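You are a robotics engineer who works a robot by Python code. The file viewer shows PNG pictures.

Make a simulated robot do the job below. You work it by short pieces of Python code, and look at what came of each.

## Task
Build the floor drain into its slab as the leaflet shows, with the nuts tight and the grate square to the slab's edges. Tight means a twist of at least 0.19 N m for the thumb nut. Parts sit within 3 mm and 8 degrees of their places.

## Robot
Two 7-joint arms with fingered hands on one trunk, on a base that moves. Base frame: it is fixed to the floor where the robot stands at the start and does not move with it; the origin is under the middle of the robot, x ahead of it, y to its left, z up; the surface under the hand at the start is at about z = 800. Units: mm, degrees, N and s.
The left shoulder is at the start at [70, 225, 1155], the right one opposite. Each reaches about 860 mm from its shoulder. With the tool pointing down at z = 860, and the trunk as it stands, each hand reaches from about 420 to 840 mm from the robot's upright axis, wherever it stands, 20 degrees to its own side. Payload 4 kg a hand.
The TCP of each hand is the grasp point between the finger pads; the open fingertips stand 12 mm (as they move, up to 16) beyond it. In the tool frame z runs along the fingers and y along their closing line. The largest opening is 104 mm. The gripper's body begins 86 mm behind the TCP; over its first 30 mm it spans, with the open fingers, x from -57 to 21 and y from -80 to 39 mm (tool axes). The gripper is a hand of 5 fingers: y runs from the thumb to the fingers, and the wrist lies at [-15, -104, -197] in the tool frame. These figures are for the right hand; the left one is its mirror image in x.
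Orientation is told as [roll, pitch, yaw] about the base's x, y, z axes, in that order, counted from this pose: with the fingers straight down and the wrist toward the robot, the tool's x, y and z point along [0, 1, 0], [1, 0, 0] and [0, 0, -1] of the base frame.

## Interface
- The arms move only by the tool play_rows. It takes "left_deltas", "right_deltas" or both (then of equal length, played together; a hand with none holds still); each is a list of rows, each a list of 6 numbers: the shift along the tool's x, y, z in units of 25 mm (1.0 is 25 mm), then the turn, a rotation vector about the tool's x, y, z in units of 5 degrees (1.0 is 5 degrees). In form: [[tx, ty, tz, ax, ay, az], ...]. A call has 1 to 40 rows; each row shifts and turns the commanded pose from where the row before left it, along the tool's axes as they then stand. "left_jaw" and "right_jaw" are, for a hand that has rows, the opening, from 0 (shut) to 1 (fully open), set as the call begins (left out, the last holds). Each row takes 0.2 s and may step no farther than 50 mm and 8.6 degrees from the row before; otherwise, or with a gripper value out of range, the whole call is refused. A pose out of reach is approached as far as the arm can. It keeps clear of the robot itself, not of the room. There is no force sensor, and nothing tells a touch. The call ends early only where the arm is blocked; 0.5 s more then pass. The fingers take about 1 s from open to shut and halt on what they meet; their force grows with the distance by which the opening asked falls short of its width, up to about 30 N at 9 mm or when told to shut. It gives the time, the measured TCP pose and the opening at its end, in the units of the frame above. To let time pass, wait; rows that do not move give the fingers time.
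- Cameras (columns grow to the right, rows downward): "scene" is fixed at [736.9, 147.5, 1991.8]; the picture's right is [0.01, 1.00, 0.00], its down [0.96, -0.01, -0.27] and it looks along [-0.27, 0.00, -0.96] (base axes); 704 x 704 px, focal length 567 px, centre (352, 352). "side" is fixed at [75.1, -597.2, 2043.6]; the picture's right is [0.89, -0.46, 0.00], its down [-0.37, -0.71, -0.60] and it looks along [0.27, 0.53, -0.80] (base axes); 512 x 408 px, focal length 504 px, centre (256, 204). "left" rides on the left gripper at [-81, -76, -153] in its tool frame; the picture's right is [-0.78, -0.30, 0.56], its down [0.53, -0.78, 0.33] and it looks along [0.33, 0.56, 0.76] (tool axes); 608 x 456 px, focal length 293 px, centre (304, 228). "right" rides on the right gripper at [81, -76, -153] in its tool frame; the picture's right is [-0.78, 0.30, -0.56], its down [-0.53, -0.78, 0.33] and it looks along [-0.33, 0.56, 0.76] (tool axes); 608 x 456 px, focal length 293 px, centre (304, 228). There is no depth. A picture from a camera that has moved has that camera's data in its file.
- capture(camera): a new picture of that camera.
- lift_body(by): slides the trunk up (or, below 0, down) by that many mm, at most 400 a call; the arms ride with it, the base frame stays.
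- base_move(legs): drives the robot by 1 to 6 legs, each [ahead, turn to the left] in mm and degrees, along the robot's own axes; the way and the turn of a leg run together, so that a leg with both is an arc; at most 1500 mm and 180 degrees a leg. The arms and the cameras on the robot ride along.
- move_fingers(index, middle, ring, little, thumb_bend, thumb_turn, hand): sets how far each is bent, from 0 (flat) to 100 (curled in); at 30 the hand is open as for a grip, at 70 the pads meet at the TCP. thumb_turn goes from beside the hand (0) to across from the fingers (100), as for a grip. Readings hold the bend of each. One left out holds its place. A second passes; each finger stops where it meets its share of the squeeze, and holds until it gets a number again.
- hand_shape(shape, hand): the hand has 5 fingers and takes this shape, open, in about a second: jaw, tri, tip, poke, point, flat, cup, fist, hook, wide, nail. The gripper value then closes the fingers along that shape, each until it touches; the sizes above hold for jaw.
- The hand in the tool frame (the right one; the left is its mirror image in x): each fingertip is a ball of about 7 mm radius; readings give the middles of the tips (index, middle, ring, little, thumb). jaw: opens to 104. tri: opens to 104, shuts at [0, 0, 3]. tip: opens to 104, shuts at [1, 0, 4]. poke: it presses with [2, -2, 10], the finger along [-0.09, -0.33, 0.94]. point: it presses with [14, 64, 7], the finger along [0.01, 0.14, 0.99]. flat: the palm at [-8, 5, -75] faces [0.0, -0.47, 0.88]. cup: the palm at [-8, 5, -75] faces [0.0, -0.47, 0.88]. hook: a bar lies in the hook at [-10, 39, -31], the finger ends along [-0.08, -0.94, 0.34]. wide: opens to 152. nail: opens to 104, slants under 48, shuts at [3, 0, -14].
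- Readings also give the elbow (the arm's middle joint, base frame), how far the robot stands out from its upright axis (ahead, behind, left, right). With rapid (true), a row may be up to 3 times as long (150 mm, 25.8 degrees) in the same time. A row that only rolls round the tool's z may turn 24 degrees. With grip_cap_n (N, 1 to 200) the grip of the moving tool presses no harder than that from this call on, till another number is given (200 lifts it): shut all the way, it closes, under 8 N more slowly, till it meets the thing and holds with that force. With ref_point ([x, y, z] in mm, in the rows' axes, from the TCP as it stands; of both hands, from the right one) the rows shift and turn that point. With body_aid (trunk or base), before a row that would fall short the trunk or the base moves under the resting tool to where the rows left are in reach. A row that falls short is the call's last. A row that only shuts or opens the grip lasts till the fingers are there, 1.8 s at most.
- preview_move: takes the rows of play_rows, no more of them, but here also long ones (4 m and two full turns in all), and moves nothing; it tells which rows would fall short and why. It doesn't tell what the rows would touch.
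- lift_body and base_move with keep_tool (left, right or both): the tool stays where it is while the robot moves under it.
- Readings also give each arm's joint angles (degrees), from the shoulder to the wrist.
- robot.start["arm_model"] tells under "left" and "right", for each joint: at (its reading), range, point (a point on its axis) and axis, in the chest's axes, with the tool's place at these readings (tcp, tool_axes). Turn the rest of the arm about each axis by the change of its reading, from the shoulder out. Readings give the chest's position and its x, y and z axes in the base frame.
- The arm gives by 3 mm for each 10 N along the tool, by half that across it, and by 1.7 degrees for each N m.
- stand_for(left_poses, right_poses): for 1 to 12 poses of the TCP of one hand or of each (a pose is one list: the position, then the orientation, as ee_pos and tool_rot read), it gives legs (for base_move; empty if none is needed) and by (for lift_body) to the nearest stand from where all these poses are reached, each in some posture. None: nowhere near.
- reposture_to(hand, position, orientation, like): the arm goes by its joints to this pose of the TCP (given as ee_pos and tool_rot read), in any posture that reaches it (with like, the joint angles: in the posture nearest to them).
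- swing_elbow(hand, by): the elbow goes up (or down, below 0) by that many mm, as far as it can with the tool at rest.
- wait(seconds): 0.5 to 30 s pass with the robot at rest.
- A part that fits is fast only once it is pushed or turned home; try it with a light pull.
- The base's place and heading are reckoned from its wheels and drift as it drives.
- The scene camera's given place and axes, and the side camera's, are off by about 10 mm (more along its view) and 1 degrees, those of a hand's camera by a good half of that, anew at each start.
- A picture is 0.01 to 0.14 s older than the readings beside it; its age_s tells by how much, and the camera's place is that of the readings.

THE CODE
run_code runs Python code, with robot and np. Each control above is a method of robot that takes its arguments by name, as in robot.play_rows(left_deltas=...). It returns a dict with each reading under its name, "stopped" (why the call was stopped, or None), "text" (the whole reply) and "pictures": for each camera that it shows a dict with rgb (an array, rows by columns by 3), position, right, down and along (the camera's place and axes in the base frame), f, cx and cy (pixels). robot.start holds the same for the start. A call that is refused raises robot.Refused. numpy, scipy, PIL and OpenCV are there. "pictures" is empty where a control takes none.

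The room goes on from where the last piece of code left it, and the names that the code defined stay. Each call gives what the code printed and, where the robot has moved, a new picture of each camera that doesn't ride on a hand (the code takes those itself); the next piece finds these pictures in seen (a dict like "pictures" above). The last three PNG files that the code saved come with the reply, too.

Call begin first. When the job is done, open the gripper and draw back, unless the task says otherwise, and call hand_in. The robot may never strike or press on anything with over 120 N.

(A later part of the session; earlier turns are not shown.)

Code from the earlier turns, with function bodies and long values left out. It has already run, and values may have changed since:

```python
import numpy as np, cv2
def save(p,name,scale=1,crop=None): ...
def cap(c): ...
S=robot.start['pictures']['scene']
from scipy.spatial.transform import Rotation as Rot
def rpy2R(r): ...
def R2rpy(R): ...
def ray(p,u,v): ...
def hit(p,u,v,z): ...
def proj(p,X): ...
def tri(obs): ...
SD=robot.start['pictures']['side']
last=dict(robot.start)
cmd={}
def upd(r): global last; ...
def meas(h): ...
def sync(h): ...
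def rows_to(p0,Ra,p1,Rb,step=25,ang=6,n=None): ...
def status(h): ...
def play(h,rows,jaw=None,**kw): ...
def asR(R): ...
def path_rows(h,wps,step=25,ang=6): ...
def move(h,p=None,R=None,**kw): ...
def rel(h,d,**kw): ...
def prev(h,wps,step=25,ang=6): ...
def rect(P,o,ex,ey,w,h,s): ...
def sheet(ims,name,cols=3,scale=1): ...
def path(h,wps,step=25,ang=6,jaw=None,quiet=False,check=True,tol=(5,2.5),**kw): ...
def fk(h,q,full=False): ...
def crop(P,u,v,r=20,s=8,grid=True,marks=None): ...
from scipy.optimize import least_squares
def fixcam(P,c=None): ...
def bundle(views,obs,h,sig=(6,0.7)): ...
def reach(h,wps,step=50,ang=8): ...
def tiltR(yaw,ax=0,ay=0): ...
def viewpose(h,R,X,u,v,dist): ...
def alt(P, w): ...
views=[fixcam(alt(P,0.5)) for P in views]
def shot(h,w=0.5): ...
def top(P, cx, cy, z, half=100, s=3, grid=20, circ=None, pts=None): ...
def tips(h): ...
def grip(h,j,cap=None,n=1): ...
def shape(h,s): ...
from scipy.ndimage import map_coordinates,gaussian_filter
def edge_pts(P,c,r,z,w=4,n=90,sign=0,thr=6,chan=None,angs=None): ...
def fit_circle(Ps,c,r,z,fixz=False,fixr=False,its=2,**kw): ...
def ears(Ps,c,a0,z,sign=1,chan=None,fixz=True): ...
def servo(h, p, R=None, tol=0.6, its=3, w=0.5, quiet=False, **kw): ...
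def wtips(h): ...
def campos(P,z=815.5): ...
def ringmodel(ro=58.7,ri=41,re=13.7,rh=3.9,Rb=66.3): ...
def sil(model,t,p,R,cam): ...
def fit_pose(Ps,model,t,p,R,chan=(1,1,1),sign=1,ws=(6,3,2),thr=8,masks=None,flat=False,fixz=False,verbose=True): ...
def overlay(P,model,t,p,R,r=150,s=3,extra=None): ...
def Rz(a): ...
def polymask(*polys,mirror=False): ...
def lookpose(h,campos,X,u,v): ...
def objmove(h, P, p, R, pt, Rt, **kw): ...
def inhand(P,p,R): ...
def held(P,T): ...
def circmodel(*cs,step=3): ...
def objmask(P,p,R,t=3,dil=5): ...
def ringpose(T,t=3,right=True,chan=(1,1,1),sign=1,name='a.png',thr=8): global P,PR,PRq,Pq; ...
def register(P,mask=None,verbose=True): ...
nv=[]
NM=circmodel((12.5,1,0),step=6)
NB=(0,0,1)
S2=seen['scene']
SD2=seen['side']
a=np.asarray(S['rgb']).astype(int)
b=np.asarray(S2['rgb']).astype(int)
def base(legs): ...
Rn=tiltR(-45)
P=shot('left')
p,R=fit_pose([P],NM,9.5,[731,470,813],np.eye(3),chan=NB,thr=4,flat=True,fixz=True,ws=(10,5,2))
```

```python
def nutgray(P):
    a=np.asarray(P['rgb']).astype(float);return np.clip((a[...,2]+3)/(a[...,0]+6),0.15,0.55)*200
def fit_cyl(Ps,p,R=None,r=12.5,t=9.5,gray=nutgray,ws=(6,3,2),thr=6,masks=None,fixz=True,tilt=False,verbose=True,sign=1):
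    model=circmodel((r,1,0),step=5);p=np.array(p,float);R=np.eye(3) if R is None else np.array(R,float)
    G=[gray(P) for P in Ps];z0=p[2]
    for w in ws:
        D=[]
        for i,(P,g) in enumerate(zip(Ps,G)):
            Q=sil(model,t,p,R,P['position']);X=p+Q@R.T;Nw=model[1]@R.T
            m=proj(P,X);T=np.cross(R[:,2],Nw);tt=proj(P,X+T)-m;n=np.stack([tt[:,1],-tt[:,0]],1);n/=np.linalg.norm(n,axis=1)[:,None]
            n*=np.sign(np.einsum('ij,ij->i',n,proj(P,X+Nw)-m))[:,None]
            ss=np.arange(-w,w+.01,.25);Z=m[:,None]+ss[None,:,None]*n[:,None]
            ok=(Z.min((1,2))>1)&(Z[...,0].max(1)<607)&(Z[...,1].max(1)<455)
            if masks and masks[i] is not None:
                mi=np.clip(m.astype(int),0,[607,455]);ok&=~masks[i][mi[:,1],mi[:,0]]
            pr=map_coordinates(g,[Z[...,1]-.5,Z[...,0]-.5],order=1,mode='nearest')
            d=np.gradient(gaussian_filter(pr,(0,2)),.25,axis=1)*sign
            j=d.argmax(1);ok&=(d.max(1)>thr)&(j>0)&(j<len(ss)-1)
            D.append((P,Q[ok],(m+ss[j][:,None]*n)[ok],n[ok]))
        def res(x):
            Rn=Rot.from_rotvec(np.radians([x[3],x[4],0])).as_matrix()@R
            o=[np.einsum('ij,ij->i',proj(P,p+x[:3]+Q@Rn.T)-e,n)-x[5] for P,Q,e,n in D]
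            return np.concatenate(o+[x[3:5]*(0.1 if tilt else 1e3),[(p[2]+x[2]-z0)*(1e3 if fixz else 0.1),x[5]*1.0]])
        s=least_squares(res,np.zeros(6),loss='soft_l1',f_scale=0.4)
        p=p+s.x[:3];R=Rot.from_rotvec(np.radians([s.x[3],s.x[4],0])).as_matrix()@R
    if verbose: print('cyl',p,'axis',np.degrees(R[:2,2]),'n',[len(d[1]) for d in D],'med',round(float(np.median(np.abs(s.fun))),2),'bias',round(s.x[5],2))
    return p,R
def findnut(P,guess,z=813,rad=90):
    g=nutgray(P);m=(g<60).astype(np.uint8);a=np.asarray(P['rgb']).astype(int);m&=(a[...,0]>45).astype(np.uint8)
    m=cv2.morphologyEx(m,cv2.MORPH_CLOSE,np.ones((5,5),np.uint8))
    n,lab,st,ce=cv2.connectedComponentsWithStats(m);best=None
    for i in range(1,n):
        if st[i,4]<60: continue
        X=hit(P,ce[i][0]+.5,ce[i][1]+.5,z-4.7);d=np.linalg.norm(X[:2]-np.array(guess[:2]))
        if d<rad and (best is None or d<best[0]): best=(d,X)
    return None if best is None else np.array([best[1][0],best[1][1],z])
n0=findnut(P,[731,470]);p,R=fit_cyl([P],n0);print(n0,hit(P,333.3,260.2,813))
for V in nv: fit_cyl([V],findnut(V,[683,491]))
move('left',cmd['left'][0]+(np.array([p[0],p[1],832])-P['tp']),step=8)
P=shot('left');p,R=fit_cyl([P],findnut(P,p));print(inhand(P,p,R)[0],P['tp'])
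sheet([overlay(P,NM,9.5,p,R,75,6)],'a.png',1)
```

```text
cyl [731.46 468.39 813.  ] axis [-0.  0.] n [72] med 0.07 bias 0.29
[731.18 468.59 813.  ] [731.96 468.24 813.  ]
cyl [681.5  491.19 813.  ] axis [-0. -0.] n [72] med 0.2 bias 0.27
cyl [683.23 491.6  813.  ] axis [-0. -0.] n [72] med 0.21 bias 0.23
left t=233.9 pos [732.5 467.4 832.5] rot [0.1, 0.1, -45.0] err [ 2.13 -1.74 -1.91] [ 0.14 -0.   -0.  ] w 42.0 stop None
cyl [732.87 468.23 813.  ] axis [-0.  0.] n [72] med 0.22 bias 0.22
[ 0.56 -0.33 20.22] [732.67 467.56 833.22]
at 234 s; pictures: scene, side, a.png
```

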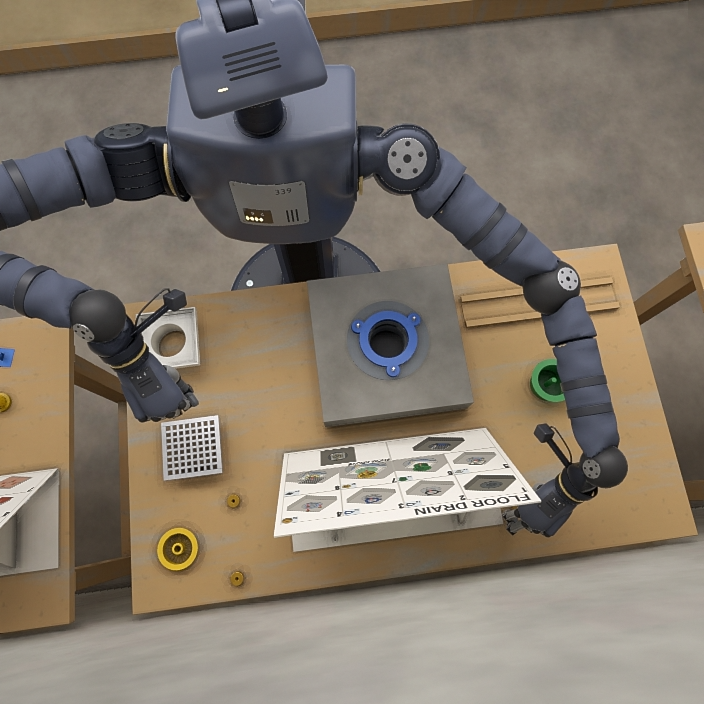

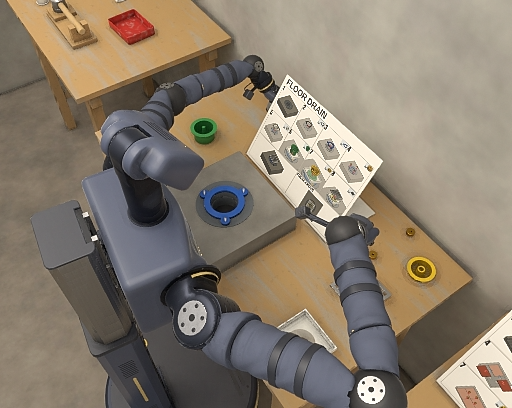

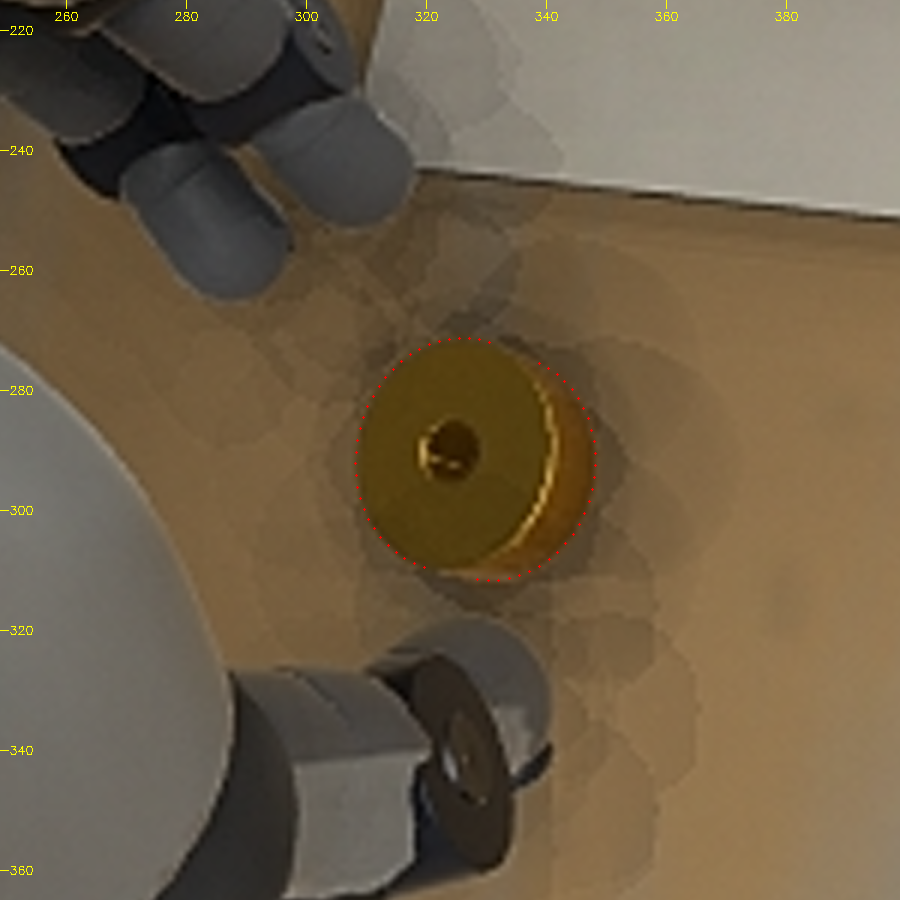

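```python
grip('left',0.34)
rel('left',[0.2,0.5,-20.5],step=4)
P1=shot('left');p,R=fit_cyl([P1],p);print(inhand(P1,p,R)[0],P1['tp'])
grip('left',0.0,cap=10);upd(robot.wait(seconds=0.7));tips('left')
P2=shot('left')
rel('left',[0,0,20],step=5)
P3=shot('left');tips('left')
sheet([crop(V,315,290,60,5) for V in (P1,P2,P3)],'a.png',3)
```

```text
left t=237.0 pos [731.9 468.3 814.4] rot [0.1, 0.1, -45.0] err [ 1.33 -1.34  0.49] [ 0.14 -0.   -0.  ] w 35.2 stop None
cyl [733.13 467.52 813.  ] axis [-0. -0.] n [72] med 0.17 bias 0.14
[0.65 1.28 2.1 ] [731.76 467.97 815.1 ]
tri w 16.5 bend [63.0, 66.0, 100.0, 100.0, 63.0, 100.0]
[[-8.7, 15.1, 4.5], [9.3, 12.9, 3.2], [25.4, -6.7, -63.0], [35.7, -7.3, -68.1], [0.0, -18.0, 3.0]]
left t=241.3 pos [732.  468.4 834.4] rot [0.1, 0.1, -45.0] err [ 1.43 -1.24  0.49] [ 0.14 -0.   -0.  ] w 16.9 stop None
tri w 16.9 bend [63.0, 66.0, 100.0, 100.0, 63.0, 100.0]
[[-8.2, 15.0, 4.0], [7.8, 13.2, 3.8], [26.0, -3.8, -66.5], [37.1, -5.5, -70.6], [0.0, -18.0, 3.0]]
at 242 s; pictures: scene, side, a.png
```

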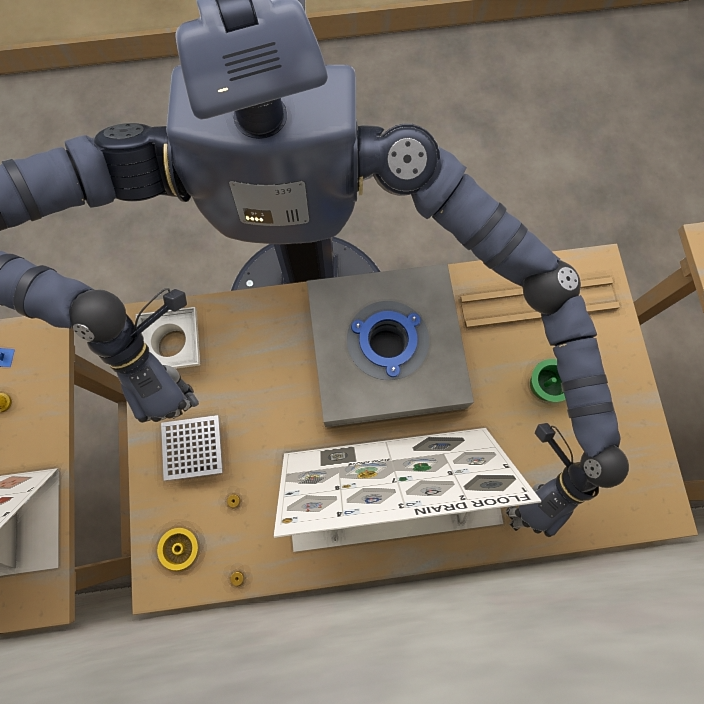

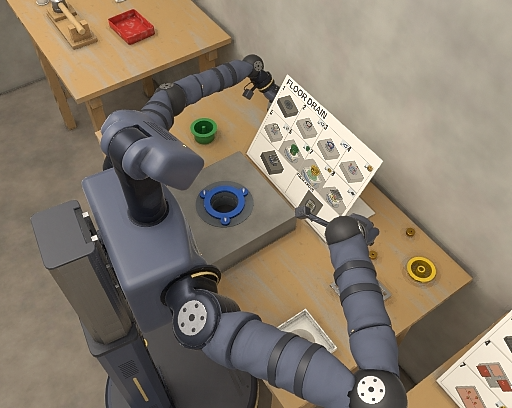

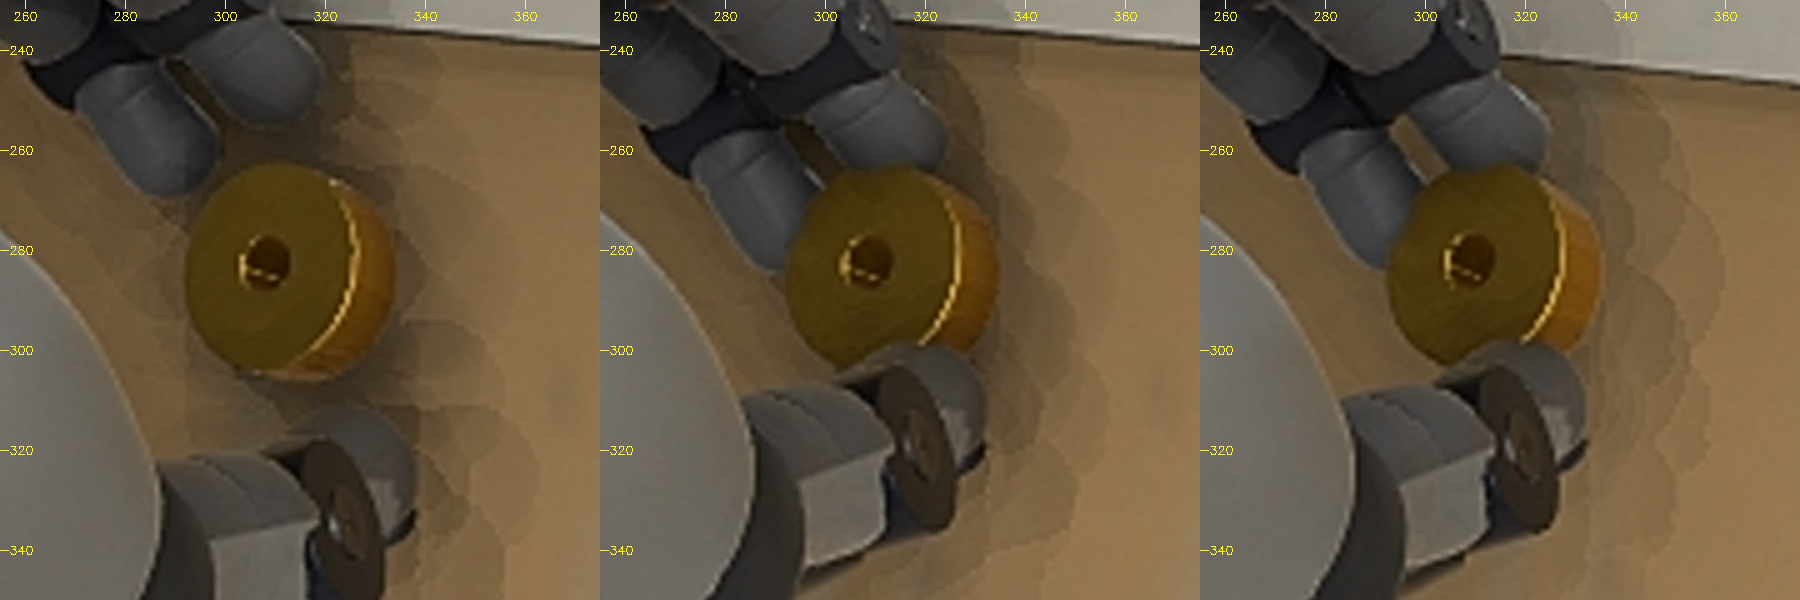

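```python
path('left',[([715,510,865],None),([560,520,960],None)],step=12)
shape('right','tri');grip('right',0.36,cap=10)
rv=[]
move('right',[660,-170,950],tiltR(25));rv.append(shot('right'))
move('right',[770,-150,920],tiltR(15));rv.append(shot('right'))
for V in rv:
    for g in ([722,-90],[868,-75]):
        n=findnut(V,g)
        if n is not None: fit_cyl([V],n)
sheet(rv,'a.png',2,1.4)
sheet([crop(S,105,590,45,8),crop(SD,240,55,45,8)],'b.png',2)
```

```text
left t=246.5 pos [562.2 517.9 959.6] rot [0.2, 0.1, -44.9] err [ 2.2 -2.1 -0.4] [ 0.21 -0.07  0.1 ] w 15.0 stop None
right t=251.2 pos [ 660.1 -170.2  947.8] rot [0.0, 0.2, 24.9] err [ 0.1 -0.2 -2.2] [-0.08  0.18 -0.1 ] w 37.5 stop None
right t=253.3 pos [ 768.4 -148.1  918.5] rot [0.0, 0.2, 14.8] err [-1.6  1.9 -1.5] [-0.05  0.19 -0.2 ] w 37.5 stop None
cyl [722.75 -99.91 813.  ] axis [-0. -0.] n [72] med 0.13 bias 0.12
cyl [869.41 -84.75 813.  ] axis [-0.  0.] n [72] med 0.1 bias 0.1
cyl [ 721.03 -100.48  813.  ] axis [ 0. -0.] n [72] med 0.06 bias -0.28
cyl [867.37 -85.32 813.  ] axis [-0. -0.] n [72] med 0.09 bias 0.08
at 254 s; pictures: scene, side, a.png, b.png
```

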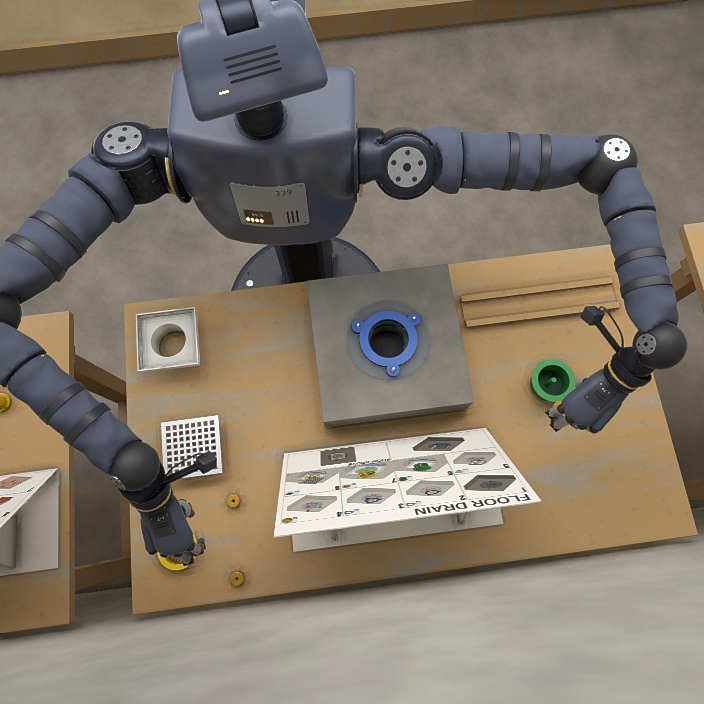

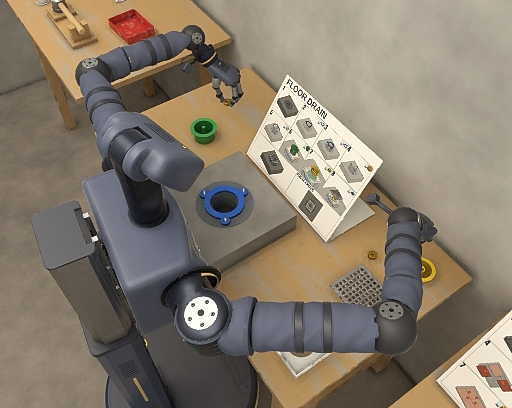

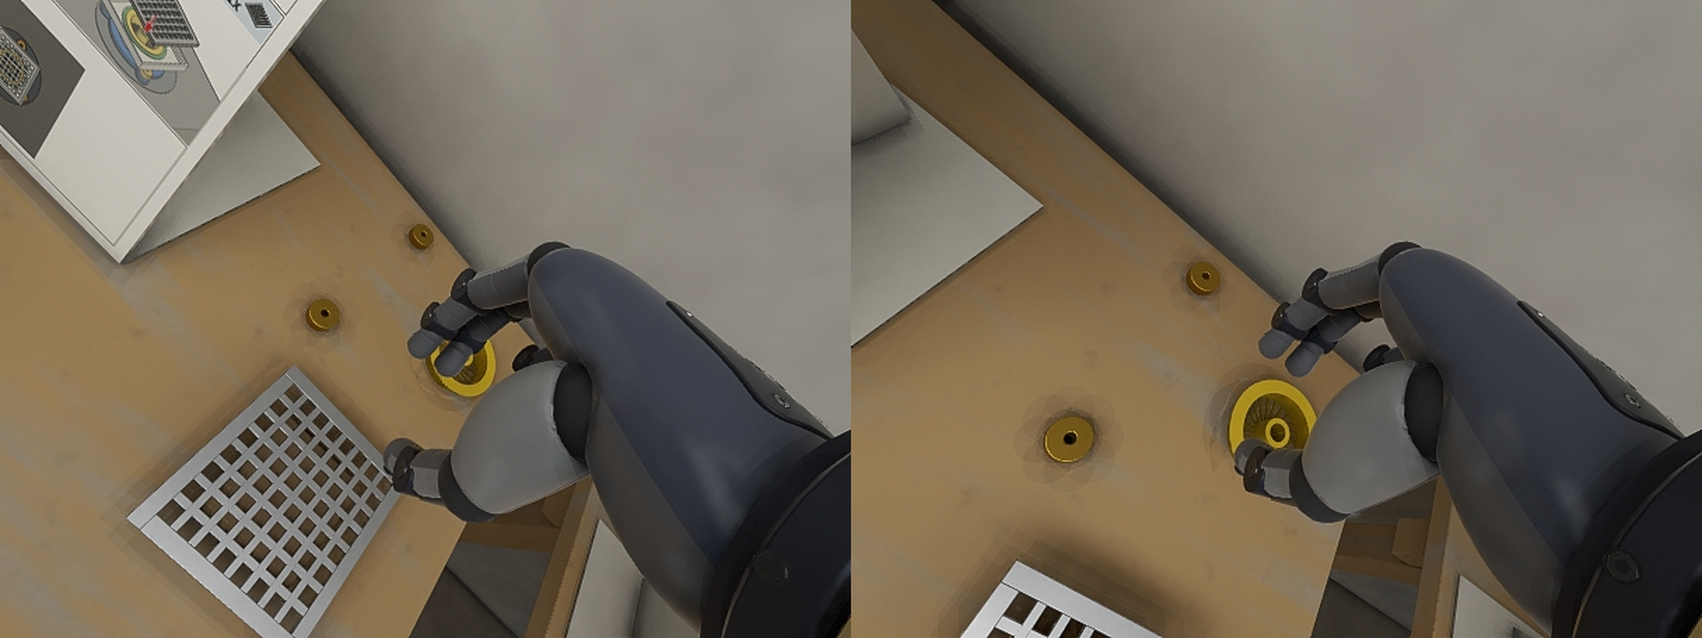

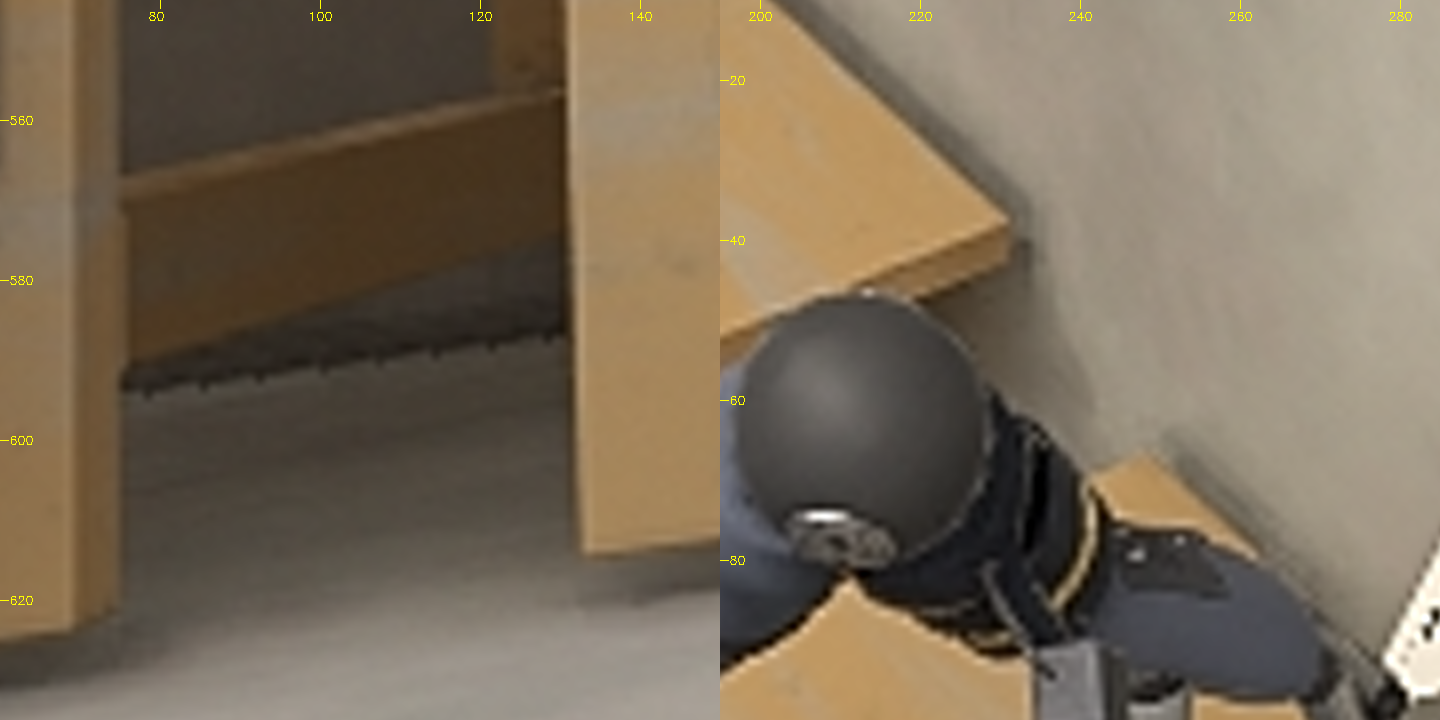

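```python
kp=[((721.5,-100,813),(233.5,500.3)),((868,-85,813),(237,578.3)),((404,211.7,876),(388.3,340)),((307.3,452.6,818),(495,305)),((288.5,640.2,815.5),(580,298.5)),((683,491.6,813),(527.3,479.8)),((725,436,1064),(541,501)),((577,414,803),(486,428))]
Rs=Rot.from_matrix(np.array([S['right'],S['down'],S['along']]).T).as_matrix()
def scam(x,base=S):
    Q=dict(base);Rc=Rs@Rot.from_rotvec(np.radians(x[3:])).as_matrix();Q['position']=S['position']+x[:3];Q['right'],Q['down'],Q['along']=Rc.T;return Q
s=least_squares(lambda x:np.concatenate([np.ravel([proj(scam(x),X)-uv for X,uv in kp])/0.6,x[:3]/[10,10,20],x[3:]/1.]),np.zeros(6));SX=s.x;print(SX,(s.fun[:-6]*.6).round(1))
SS=scam(SX);w1=hit(SS,76,593.7,0);w2=hit(SS,130,587,0);print(w1,w2)
nT=np.array([np.cos(np.radians(7.7)),np.sin(np.radians(7.7)),0])
print('wall',w1@nT,w2@nT,'table edge',hit(SS,133,614,800)@nT,hit(rv[1],(1200-851)/1.4,222/1.4,800)@nT,'nut',np.array([868,-85,0])@nT)
print('leaflet right',hit(rv[0],121/1.4,263/1.4,803),hit(SS,274.3,536.5,1064))
```

```text
[ 0.58 -8.71 -3.2  -0.29 -0.18 -0.39] [ 0.3 -0.   0.3  0.1  0.  -0.3  0.9  0.1  0.1 -1.1 -0.3  0.9  0.1 -0.6 -1.7  1. ]
[1005.11 -763.1     0.  ] [ 984.71 -589.18    0.  ]
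wall 893.800834509848 896.8882312166712 table edge 887.0953345996252 897.7282231819244 nut 848.7845915919231
leaflet right [628.93  -1.13 803.  ] [ 779.32   16.92 1064.  ]
at 254 s; pictures: none, as the robot has not moved
```

```python
V=rv[1]
def toolhit(V,u,v,x):
    o,d=ray(V,u,v);o=V['tR'].T@(o-V['tp']);d=V['tR'].T@d;return o+d*(x-o[0])/d[0]
save(crop(V,350,220,75,6),'a.png')
for nm,(u,v) in dict(tip=(303,246),dip=(309,226),pip=(333,203),mcp=(392,185)).items(): print(nm,toolhit(V,u,v,8.5),toolhit(V,u,v,15))
def tonut(h,guess,Rn,z=813,dz=(22,-0.3),open_=0.36,cap=10,name='b.png',off=(0,-0.5)):
    guess=np.array([guess[0],guess[1],z],float)
    move(h,guess+[0,0,dz[0]+8],Rn,step=12,quiet=True)
    for hgt in (dz[0],):
        V=shot(h);n=findnut(V,guess,z);p,_=fit_cyl([V],n)
        if np.linalg.norm(p-guess)>15: raise RuntimeError('nut is elsewhere %s'%p)
        rel(h,p+[0,0,hgt]-V['tR']@[off[0],off[1],0]-V['tp'],step=6,quiet=True)
    V=shot(h);p2,_=fit_cyl([V],findnut(V,p,z))
    if np.linalg.norm(p2-p)>5: raise RuntimeError('nut is elsewhere %s'%p2)
    d=p2+[0,0,dz[1]]-V['tR']@[off[0],off[1],0]-V['tp']
    rel(h,[d[0],d[1],0],quiet=True);rel(h,[0,0,d[2]],step=4,quiet=True)
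    V1=shot(h);p3,_=fit_cyl([V1],p2);print('in hand',inhand(V1,p3,np.eye(3))[0],V1['tp'])
    grip(h,0.0,cap=cap);upd(robot.wait(seconds=0.5));tips(h)
    V2=shot(h);rel(h,[0,0,20],step=5);V3=shot(h);tips(h)
    u,v=proj(V1,V1['tp']);sheet([crop(W,u,v,60,5) for W in (V1,V2,V3)],name,3)
    return V1,V2,V3
move('right',[715,-105,880],tiltR(35),step=15)
W=tonut('right',[721.5,-100],tiltR(35))
```

```text
tip [ 8.5  25.63  0.45] [ 15.    16.37 -13.64]
dip [ 8.5  44.37  2.63] [ 15.    33.41 -11.66]
pip [  8.5   54.03 -21.26] [ 15.   42.2 -33.4]
mcp [  8.5   36.48 -75.34] [ 15.    26.23 -82.6 ]
right t=255.3 pos [ 715.7 -105.   879.3] rot [-0.1, -0.1, 34.9] err [ 0.7  0.  -0.7] [-0.02 -0.14 -0.1 ] w 37.5 stop None
cyl [ 722.61 -100.81  813.  ] axis [-0. -0.] n [72] med 0.03 bias -0.03
cyl [ 722.89 -101.26  813.  ] axis [-0.  0.] n [72] med 0.1 bias -0.06
cyl [ 722.29 -100.6   813.  ] axis [-0. -0.] n [72] med 0.09 bias -0.04
in hand [-0.04 -0.21  0.28] [ 722.44 -100.45  813.28]
tri w 16.0 bend [64.0, 65.0, 99.0, 99.0, 62.0, 100.0]
[[8.7, 14.4, 4.6], [-8.8, 13.9, 3.6], [-23.9, -7.1, -61.1], [-36.1, -8.1, -66.0], [-1.6, -19.0, 2.6]]
right t=264.2 pos [ 722.3 -101.3  832.4] rot [0.0, 0.0, 35.0] err [-0.04  0.14 -1.06] [0. 0. 0.] w 17.0 stop None
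tri w 17.0 bend [64.0, 65.0, 100.0, 100.0, 62.0, 100.0]
[[9.3, 14.3, 4.2], [-9.2, 13.5, 3.3], [-24.7, -3.8, -66.1], [-37.1, -6.0, -71.3], [-0.4, -17.7, 3.2]]
at 265 s; pictures: scene, side, a.png, b.png
```

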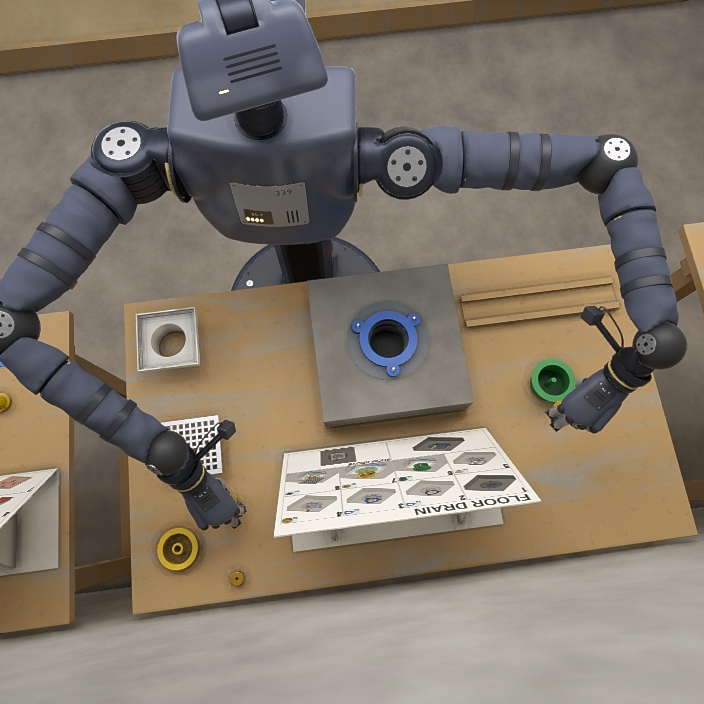

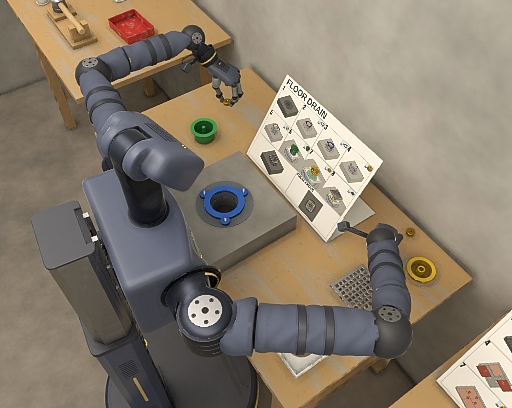

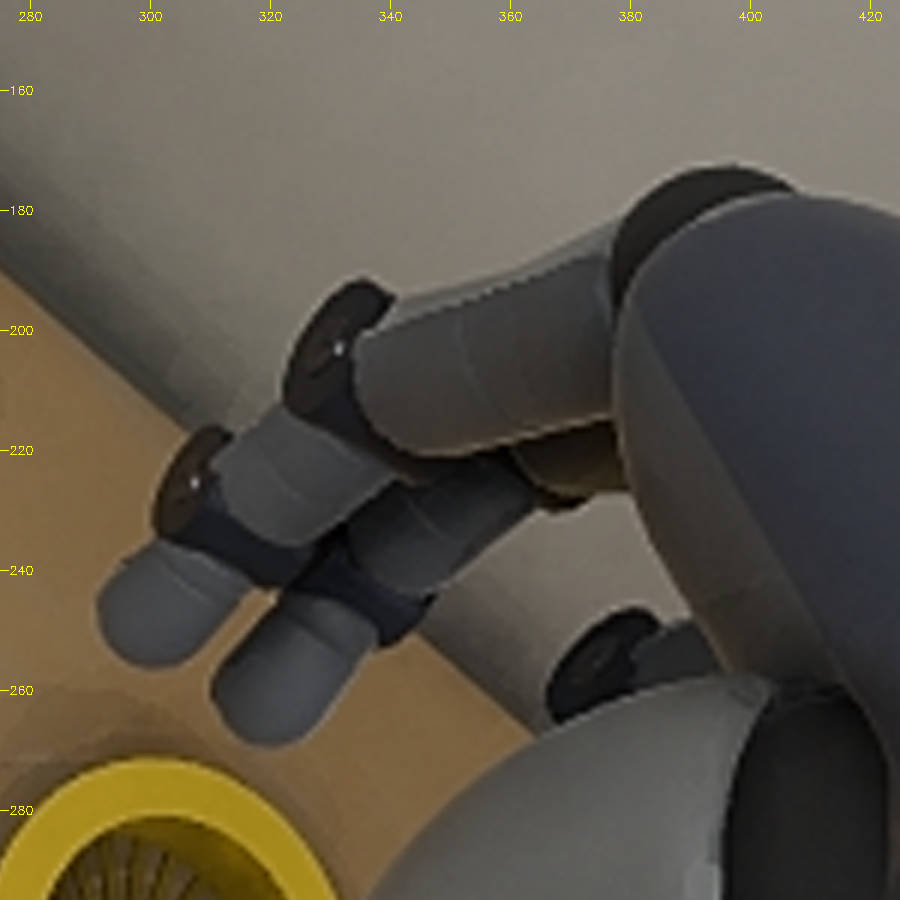

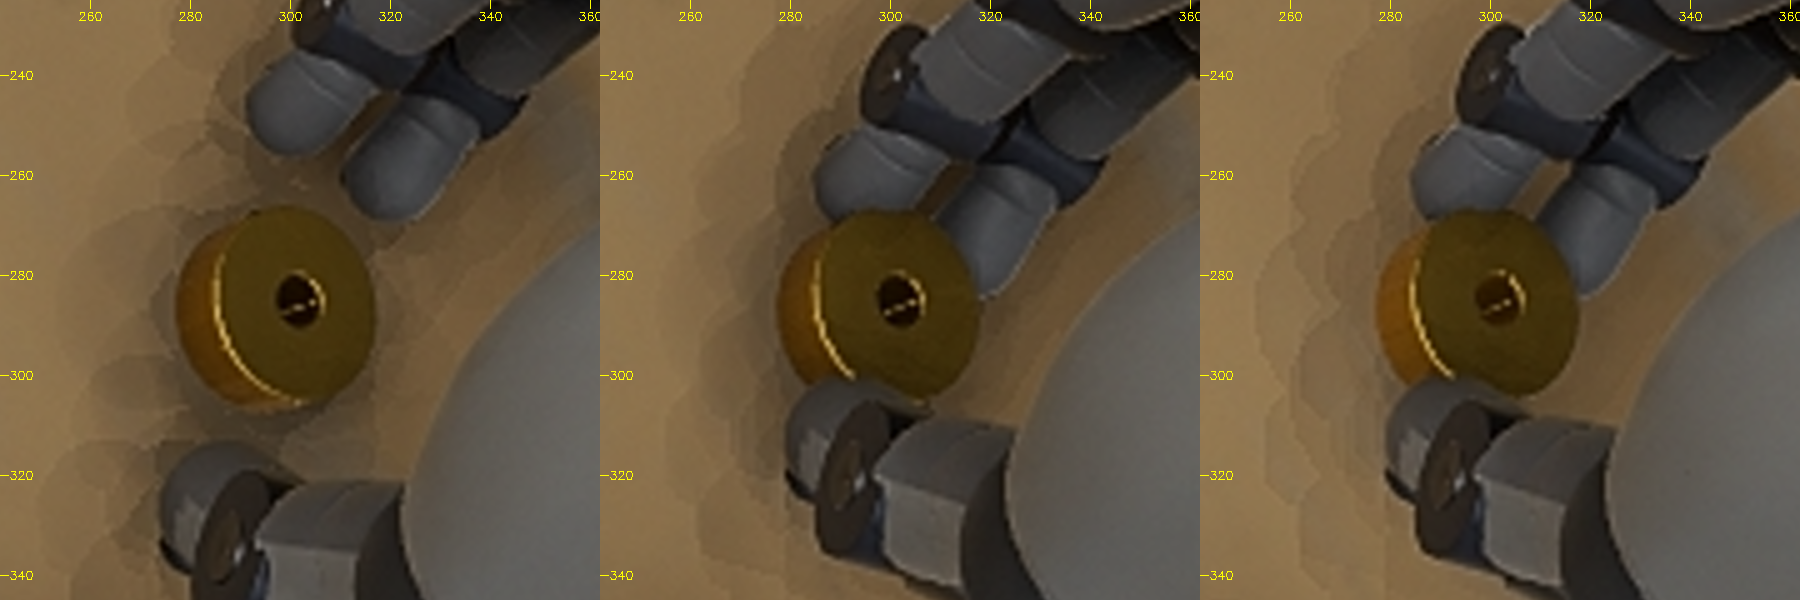

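```python
def putnut(h,xy,Rn,ztop,zin,open_=0.36):
    # zin: depth of the nut's top below the TCP
    path(h,[([xy[0],xy[1],ztop+35],Rn)],step=20,quiet=True)
    V=shot(h);d=np.array([xy[0],xy[1],ztop+zin+0.3])-V['tp']
    rel(h,d,step=4)
    V1=shot(h);grip(h,open_,n=2);upd(robot.wait(seconds=0.5));V2=shot(h,0)
    rel(h,[0,0,30],step=8);V3=shot(h)
    p,_=fit_cyl([V3],findnut(V3,xy,ztop))
    u,v=proj(V1,V1['tp']);sheet([crop(W,u,v,60,5) for W in (V1,V2,V3)],'a.png',3)
    return p
path('right',[([690,-110,900],None),([520,-60,950],tiltR(50))],step=20)
NA=putnut('right',[500,125],tiltR(60),887.5,0.3)
```

```text
right t=267.9 pos [520.7 -59.3 951.4] rot [-0.2, -0.1, 49.6] err [0.7 0.7 1.4] [-0.05 -0.22 -0.4 ] w 14.6 stop None
right t=273.0 pos [500.5 124.8 888.8] rot [0.0, 0.0, 60.0] err [-0.19  0.53 -1.47] [0. 0. 0.] w 15.6 stop None
right t=276.9 pos [501.  124.2 920.2] rot [0.1, -0.1, 60.0] err [ 0.31 -0.07 -0.07] [0.14 0.04 0.  ] w 36.4 stop None
cyl [501.43 124.44 887.5 ] axis [-0. -0.] n [72] med 0.17 bias 0.67
at 277 s; pictures: scene, side, a.png
```

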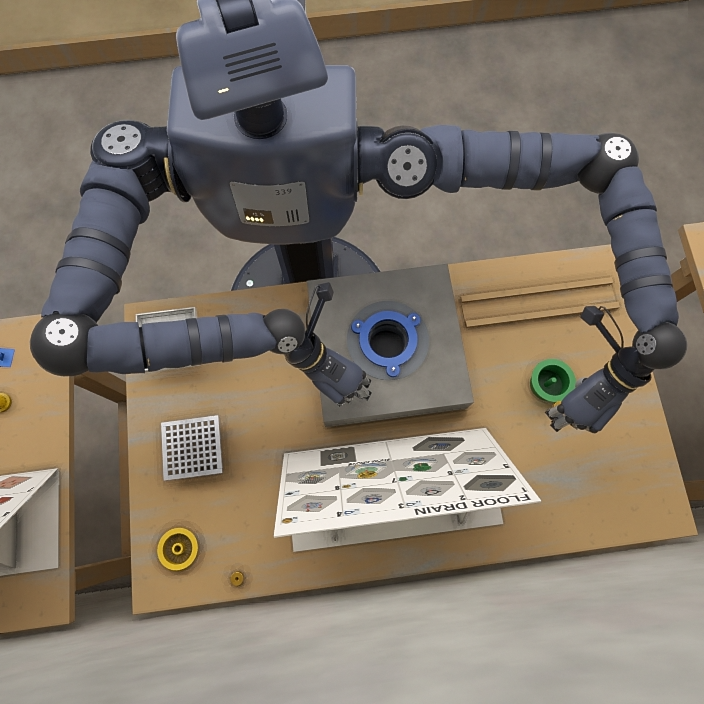

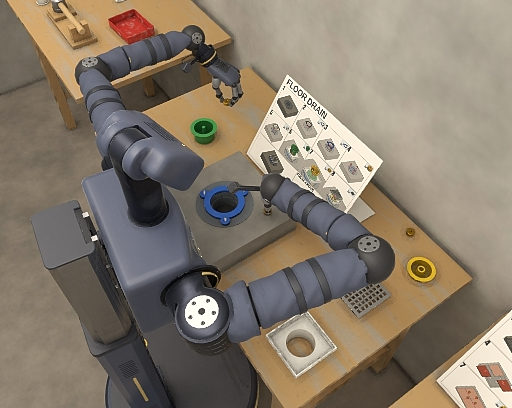

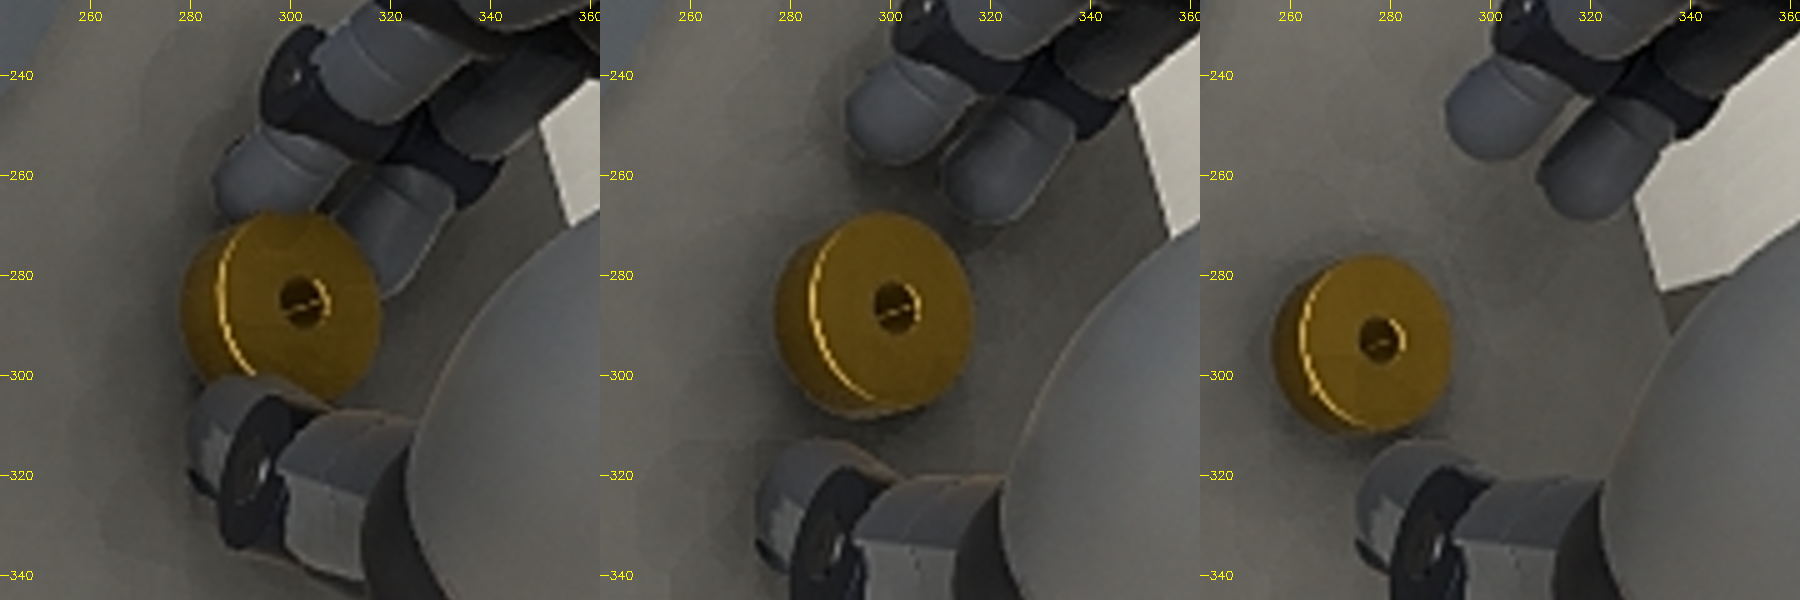

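```python
path('right',[([500,60,960],None),([600,-150,950],tiltR(60))],step=20)
HP=[((0,25,3),7),((0,32,-14),8),((0,41,-35),9),((6,27,-80),12),((-11,27,-80),12),((-28,25,-82),12),((-46,22,-90),12),((-11,25,-38),9),((-27,22,-42),9),((-42,18,-55),9),((-46,0,-100),12),((-46,-60,-129),12),((-15,-104,-197),50),((81,-76,-153),25),((0,-25,3),7),((5,-60,-60),15)]
def ext(R,n): 
    e=[(R@np.array(p))@n+r for p,r in HP];return round(max(e),1),int(np.argmax(e))
NF=np.array([868,-85.3,813])
for psi in (50,70,90):
    for t in (15,20,25,30):
        R_=tiltR(psi+7.7,0,-t)
        if (R_@[0,0,-1])@nT>0: R_=tiltR(psi+7.7,0,t)
        ok,tx=reach('right',[(NF+[-40,0,50],R_),(NF+[0,0,-2],None)])
        print(psi,t,R2rpy(R_),ext(R_,nT),ok,'' if ok else tx[:200])
```

```text
right t=281.1 pos [ 601.1 -150.6  949.5] rot [0.1, -0.2, 60.1] err [ 1.1 -0.6 -0.5] [ 0.22 -0.01  0.1 ] w 36.4 stop None
50 15 [-15.    0.   57.7] (np.float64(42.3), 6) True 
50 20 [-20.    0.   57.7] (np.float64(36.4), 9) True 
50 25 [-25.    0.   57.7] (np.float64(31.9), 9) True 
50 30 [-30.    0.   57.7] (np.float64(27.4), 9) True 
70 15 [-15.    0.   77.7] (np.float64(39.9), 9) False right hand would fall short: row 8 (row 8: the arm is stretched; short by 9.0 mm and 0.0 degrees; the last pose is in reach with the trunk moved by -50.0 mm; with body_aid the robot looks for a place 
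70 20 [-20.    0.   77.7] (np.float64(34.6), 9) True 
70 25 [-25.    0.   77.7] (np.float64(29.1), 9) True 
70 30 [-30.    0.   77.7] (np.float64(23.5), 9) True 
90 15 [-15.    0.   97.7] (np.float64(35.3), 9) False right hand would fall short: row 7, 8 (row 7: the arm is stretched; short by 23.0 mm and 0.0 degrees; no clear posture reaches the last pose from here; it does with the base 100.0 mm ahead and 0.0 to 
90 20 [-20.    0.   97.7] (np.float64(29.7), 9) False right hand would fall short: row 8 (row 8: the arm is stretched; short by 31.0 mm and 0.0 degrees; no clear posture reaches the last pose from here; it does with the base 100.0 mm ahead and 0.0 to the
90 25 [-25.    0.   97.7] (np.float64(23.8), 9) False right hand would fall short: row 8 (row 8: the arm is stretched; short by 14.0 mm and 0.0 degrees; the last pose is in reach with the trunk moved by -50.0 mm; with body_aid the robot looks for a place
90 30 [-30.    0.   97.7] (np.float64(17.9), 9) True
at 281 s; pictures: scene, side
```

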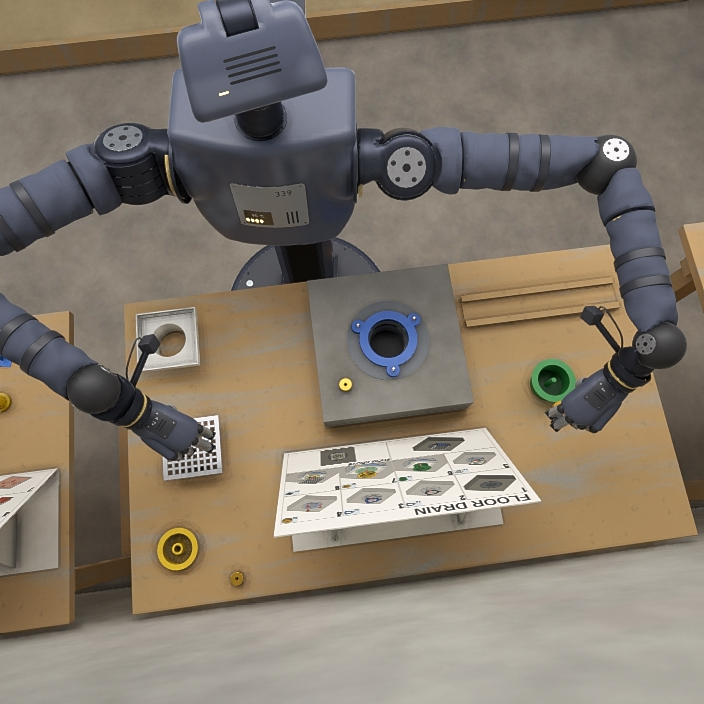

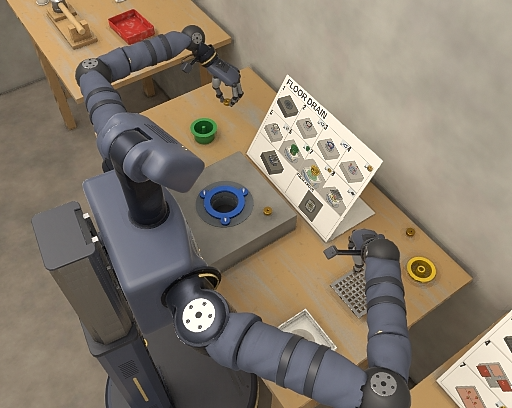

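```python
shape('right','tip');grip('right',0.38)
Rf=tiltR(62,0,-25)
if (Rf@[0,0,-1])@nT>0: Rf=tiltR(62,0,25)
print(R2rpy(Rf),ext(Rf,nT))
TIPO=np.array([0,0,3.5])
path('right',[([780,-110,890],Rf),(NF+[-12,0,26],None)],step=15)
V=shot('right');p,_=fit_cyl([V],findnut(V,NF))
tgt=p+[0,0,-4.3]-Rf@TIPO
rel('right',tgt+[0,0,20]-V['tp'],step=5)
V=shot('right');p,_=fit_cyl([V],findnut(V,p));tgt=p+[0,0,-4.3]-Rf@TIPO;print(tgt-V['tp']);tips('right')
sheet([overlay(V,NM,9.5,p,np.eye(3),75,6),crop(V,304,228,225,2)],'a.png',2)
```

```text
[-25.   0.  62.] (np.float64(31.5), 9)
right t=288.5 pos [858.5 -85.2 835.8] rot [-24.7, -0.2, 61.8] err [ 2.5  0.1 -3.2] [ 0.32  0.17 -0.2 ] w 39.5 stop None
cyl [867.34 -86.06 813.  ] axis [-0. -0.] n [72] med 0.13 bias 0.18
right t=289.9 pos [867.2 -85.9 834.9] rot [-24.7, -0.2, 61.8] err [ 1.97 -0.67 -0.15] [ 0.32  0.17 -0.2 ] w 39.5 stop None
cyl [867.96 -86.67 813.  ] axis [-0. -0.] n [72] med 0.14 bias 0.1
[  0.22  -0.18 -21.87]
tip w 39.5 bend [55.0, 93.0, 95.0, 96.0, 55.0, 100.0]
[[-0.2, 26.1, 3.5], [-8.3, -4.6, -46.6], [-24.1, -7.4, -54.3], [-35.5, -7.2, -61.8], [0.2, -27.5, 3.2]]
at 290 s; pictures: scene, side, a.png
```

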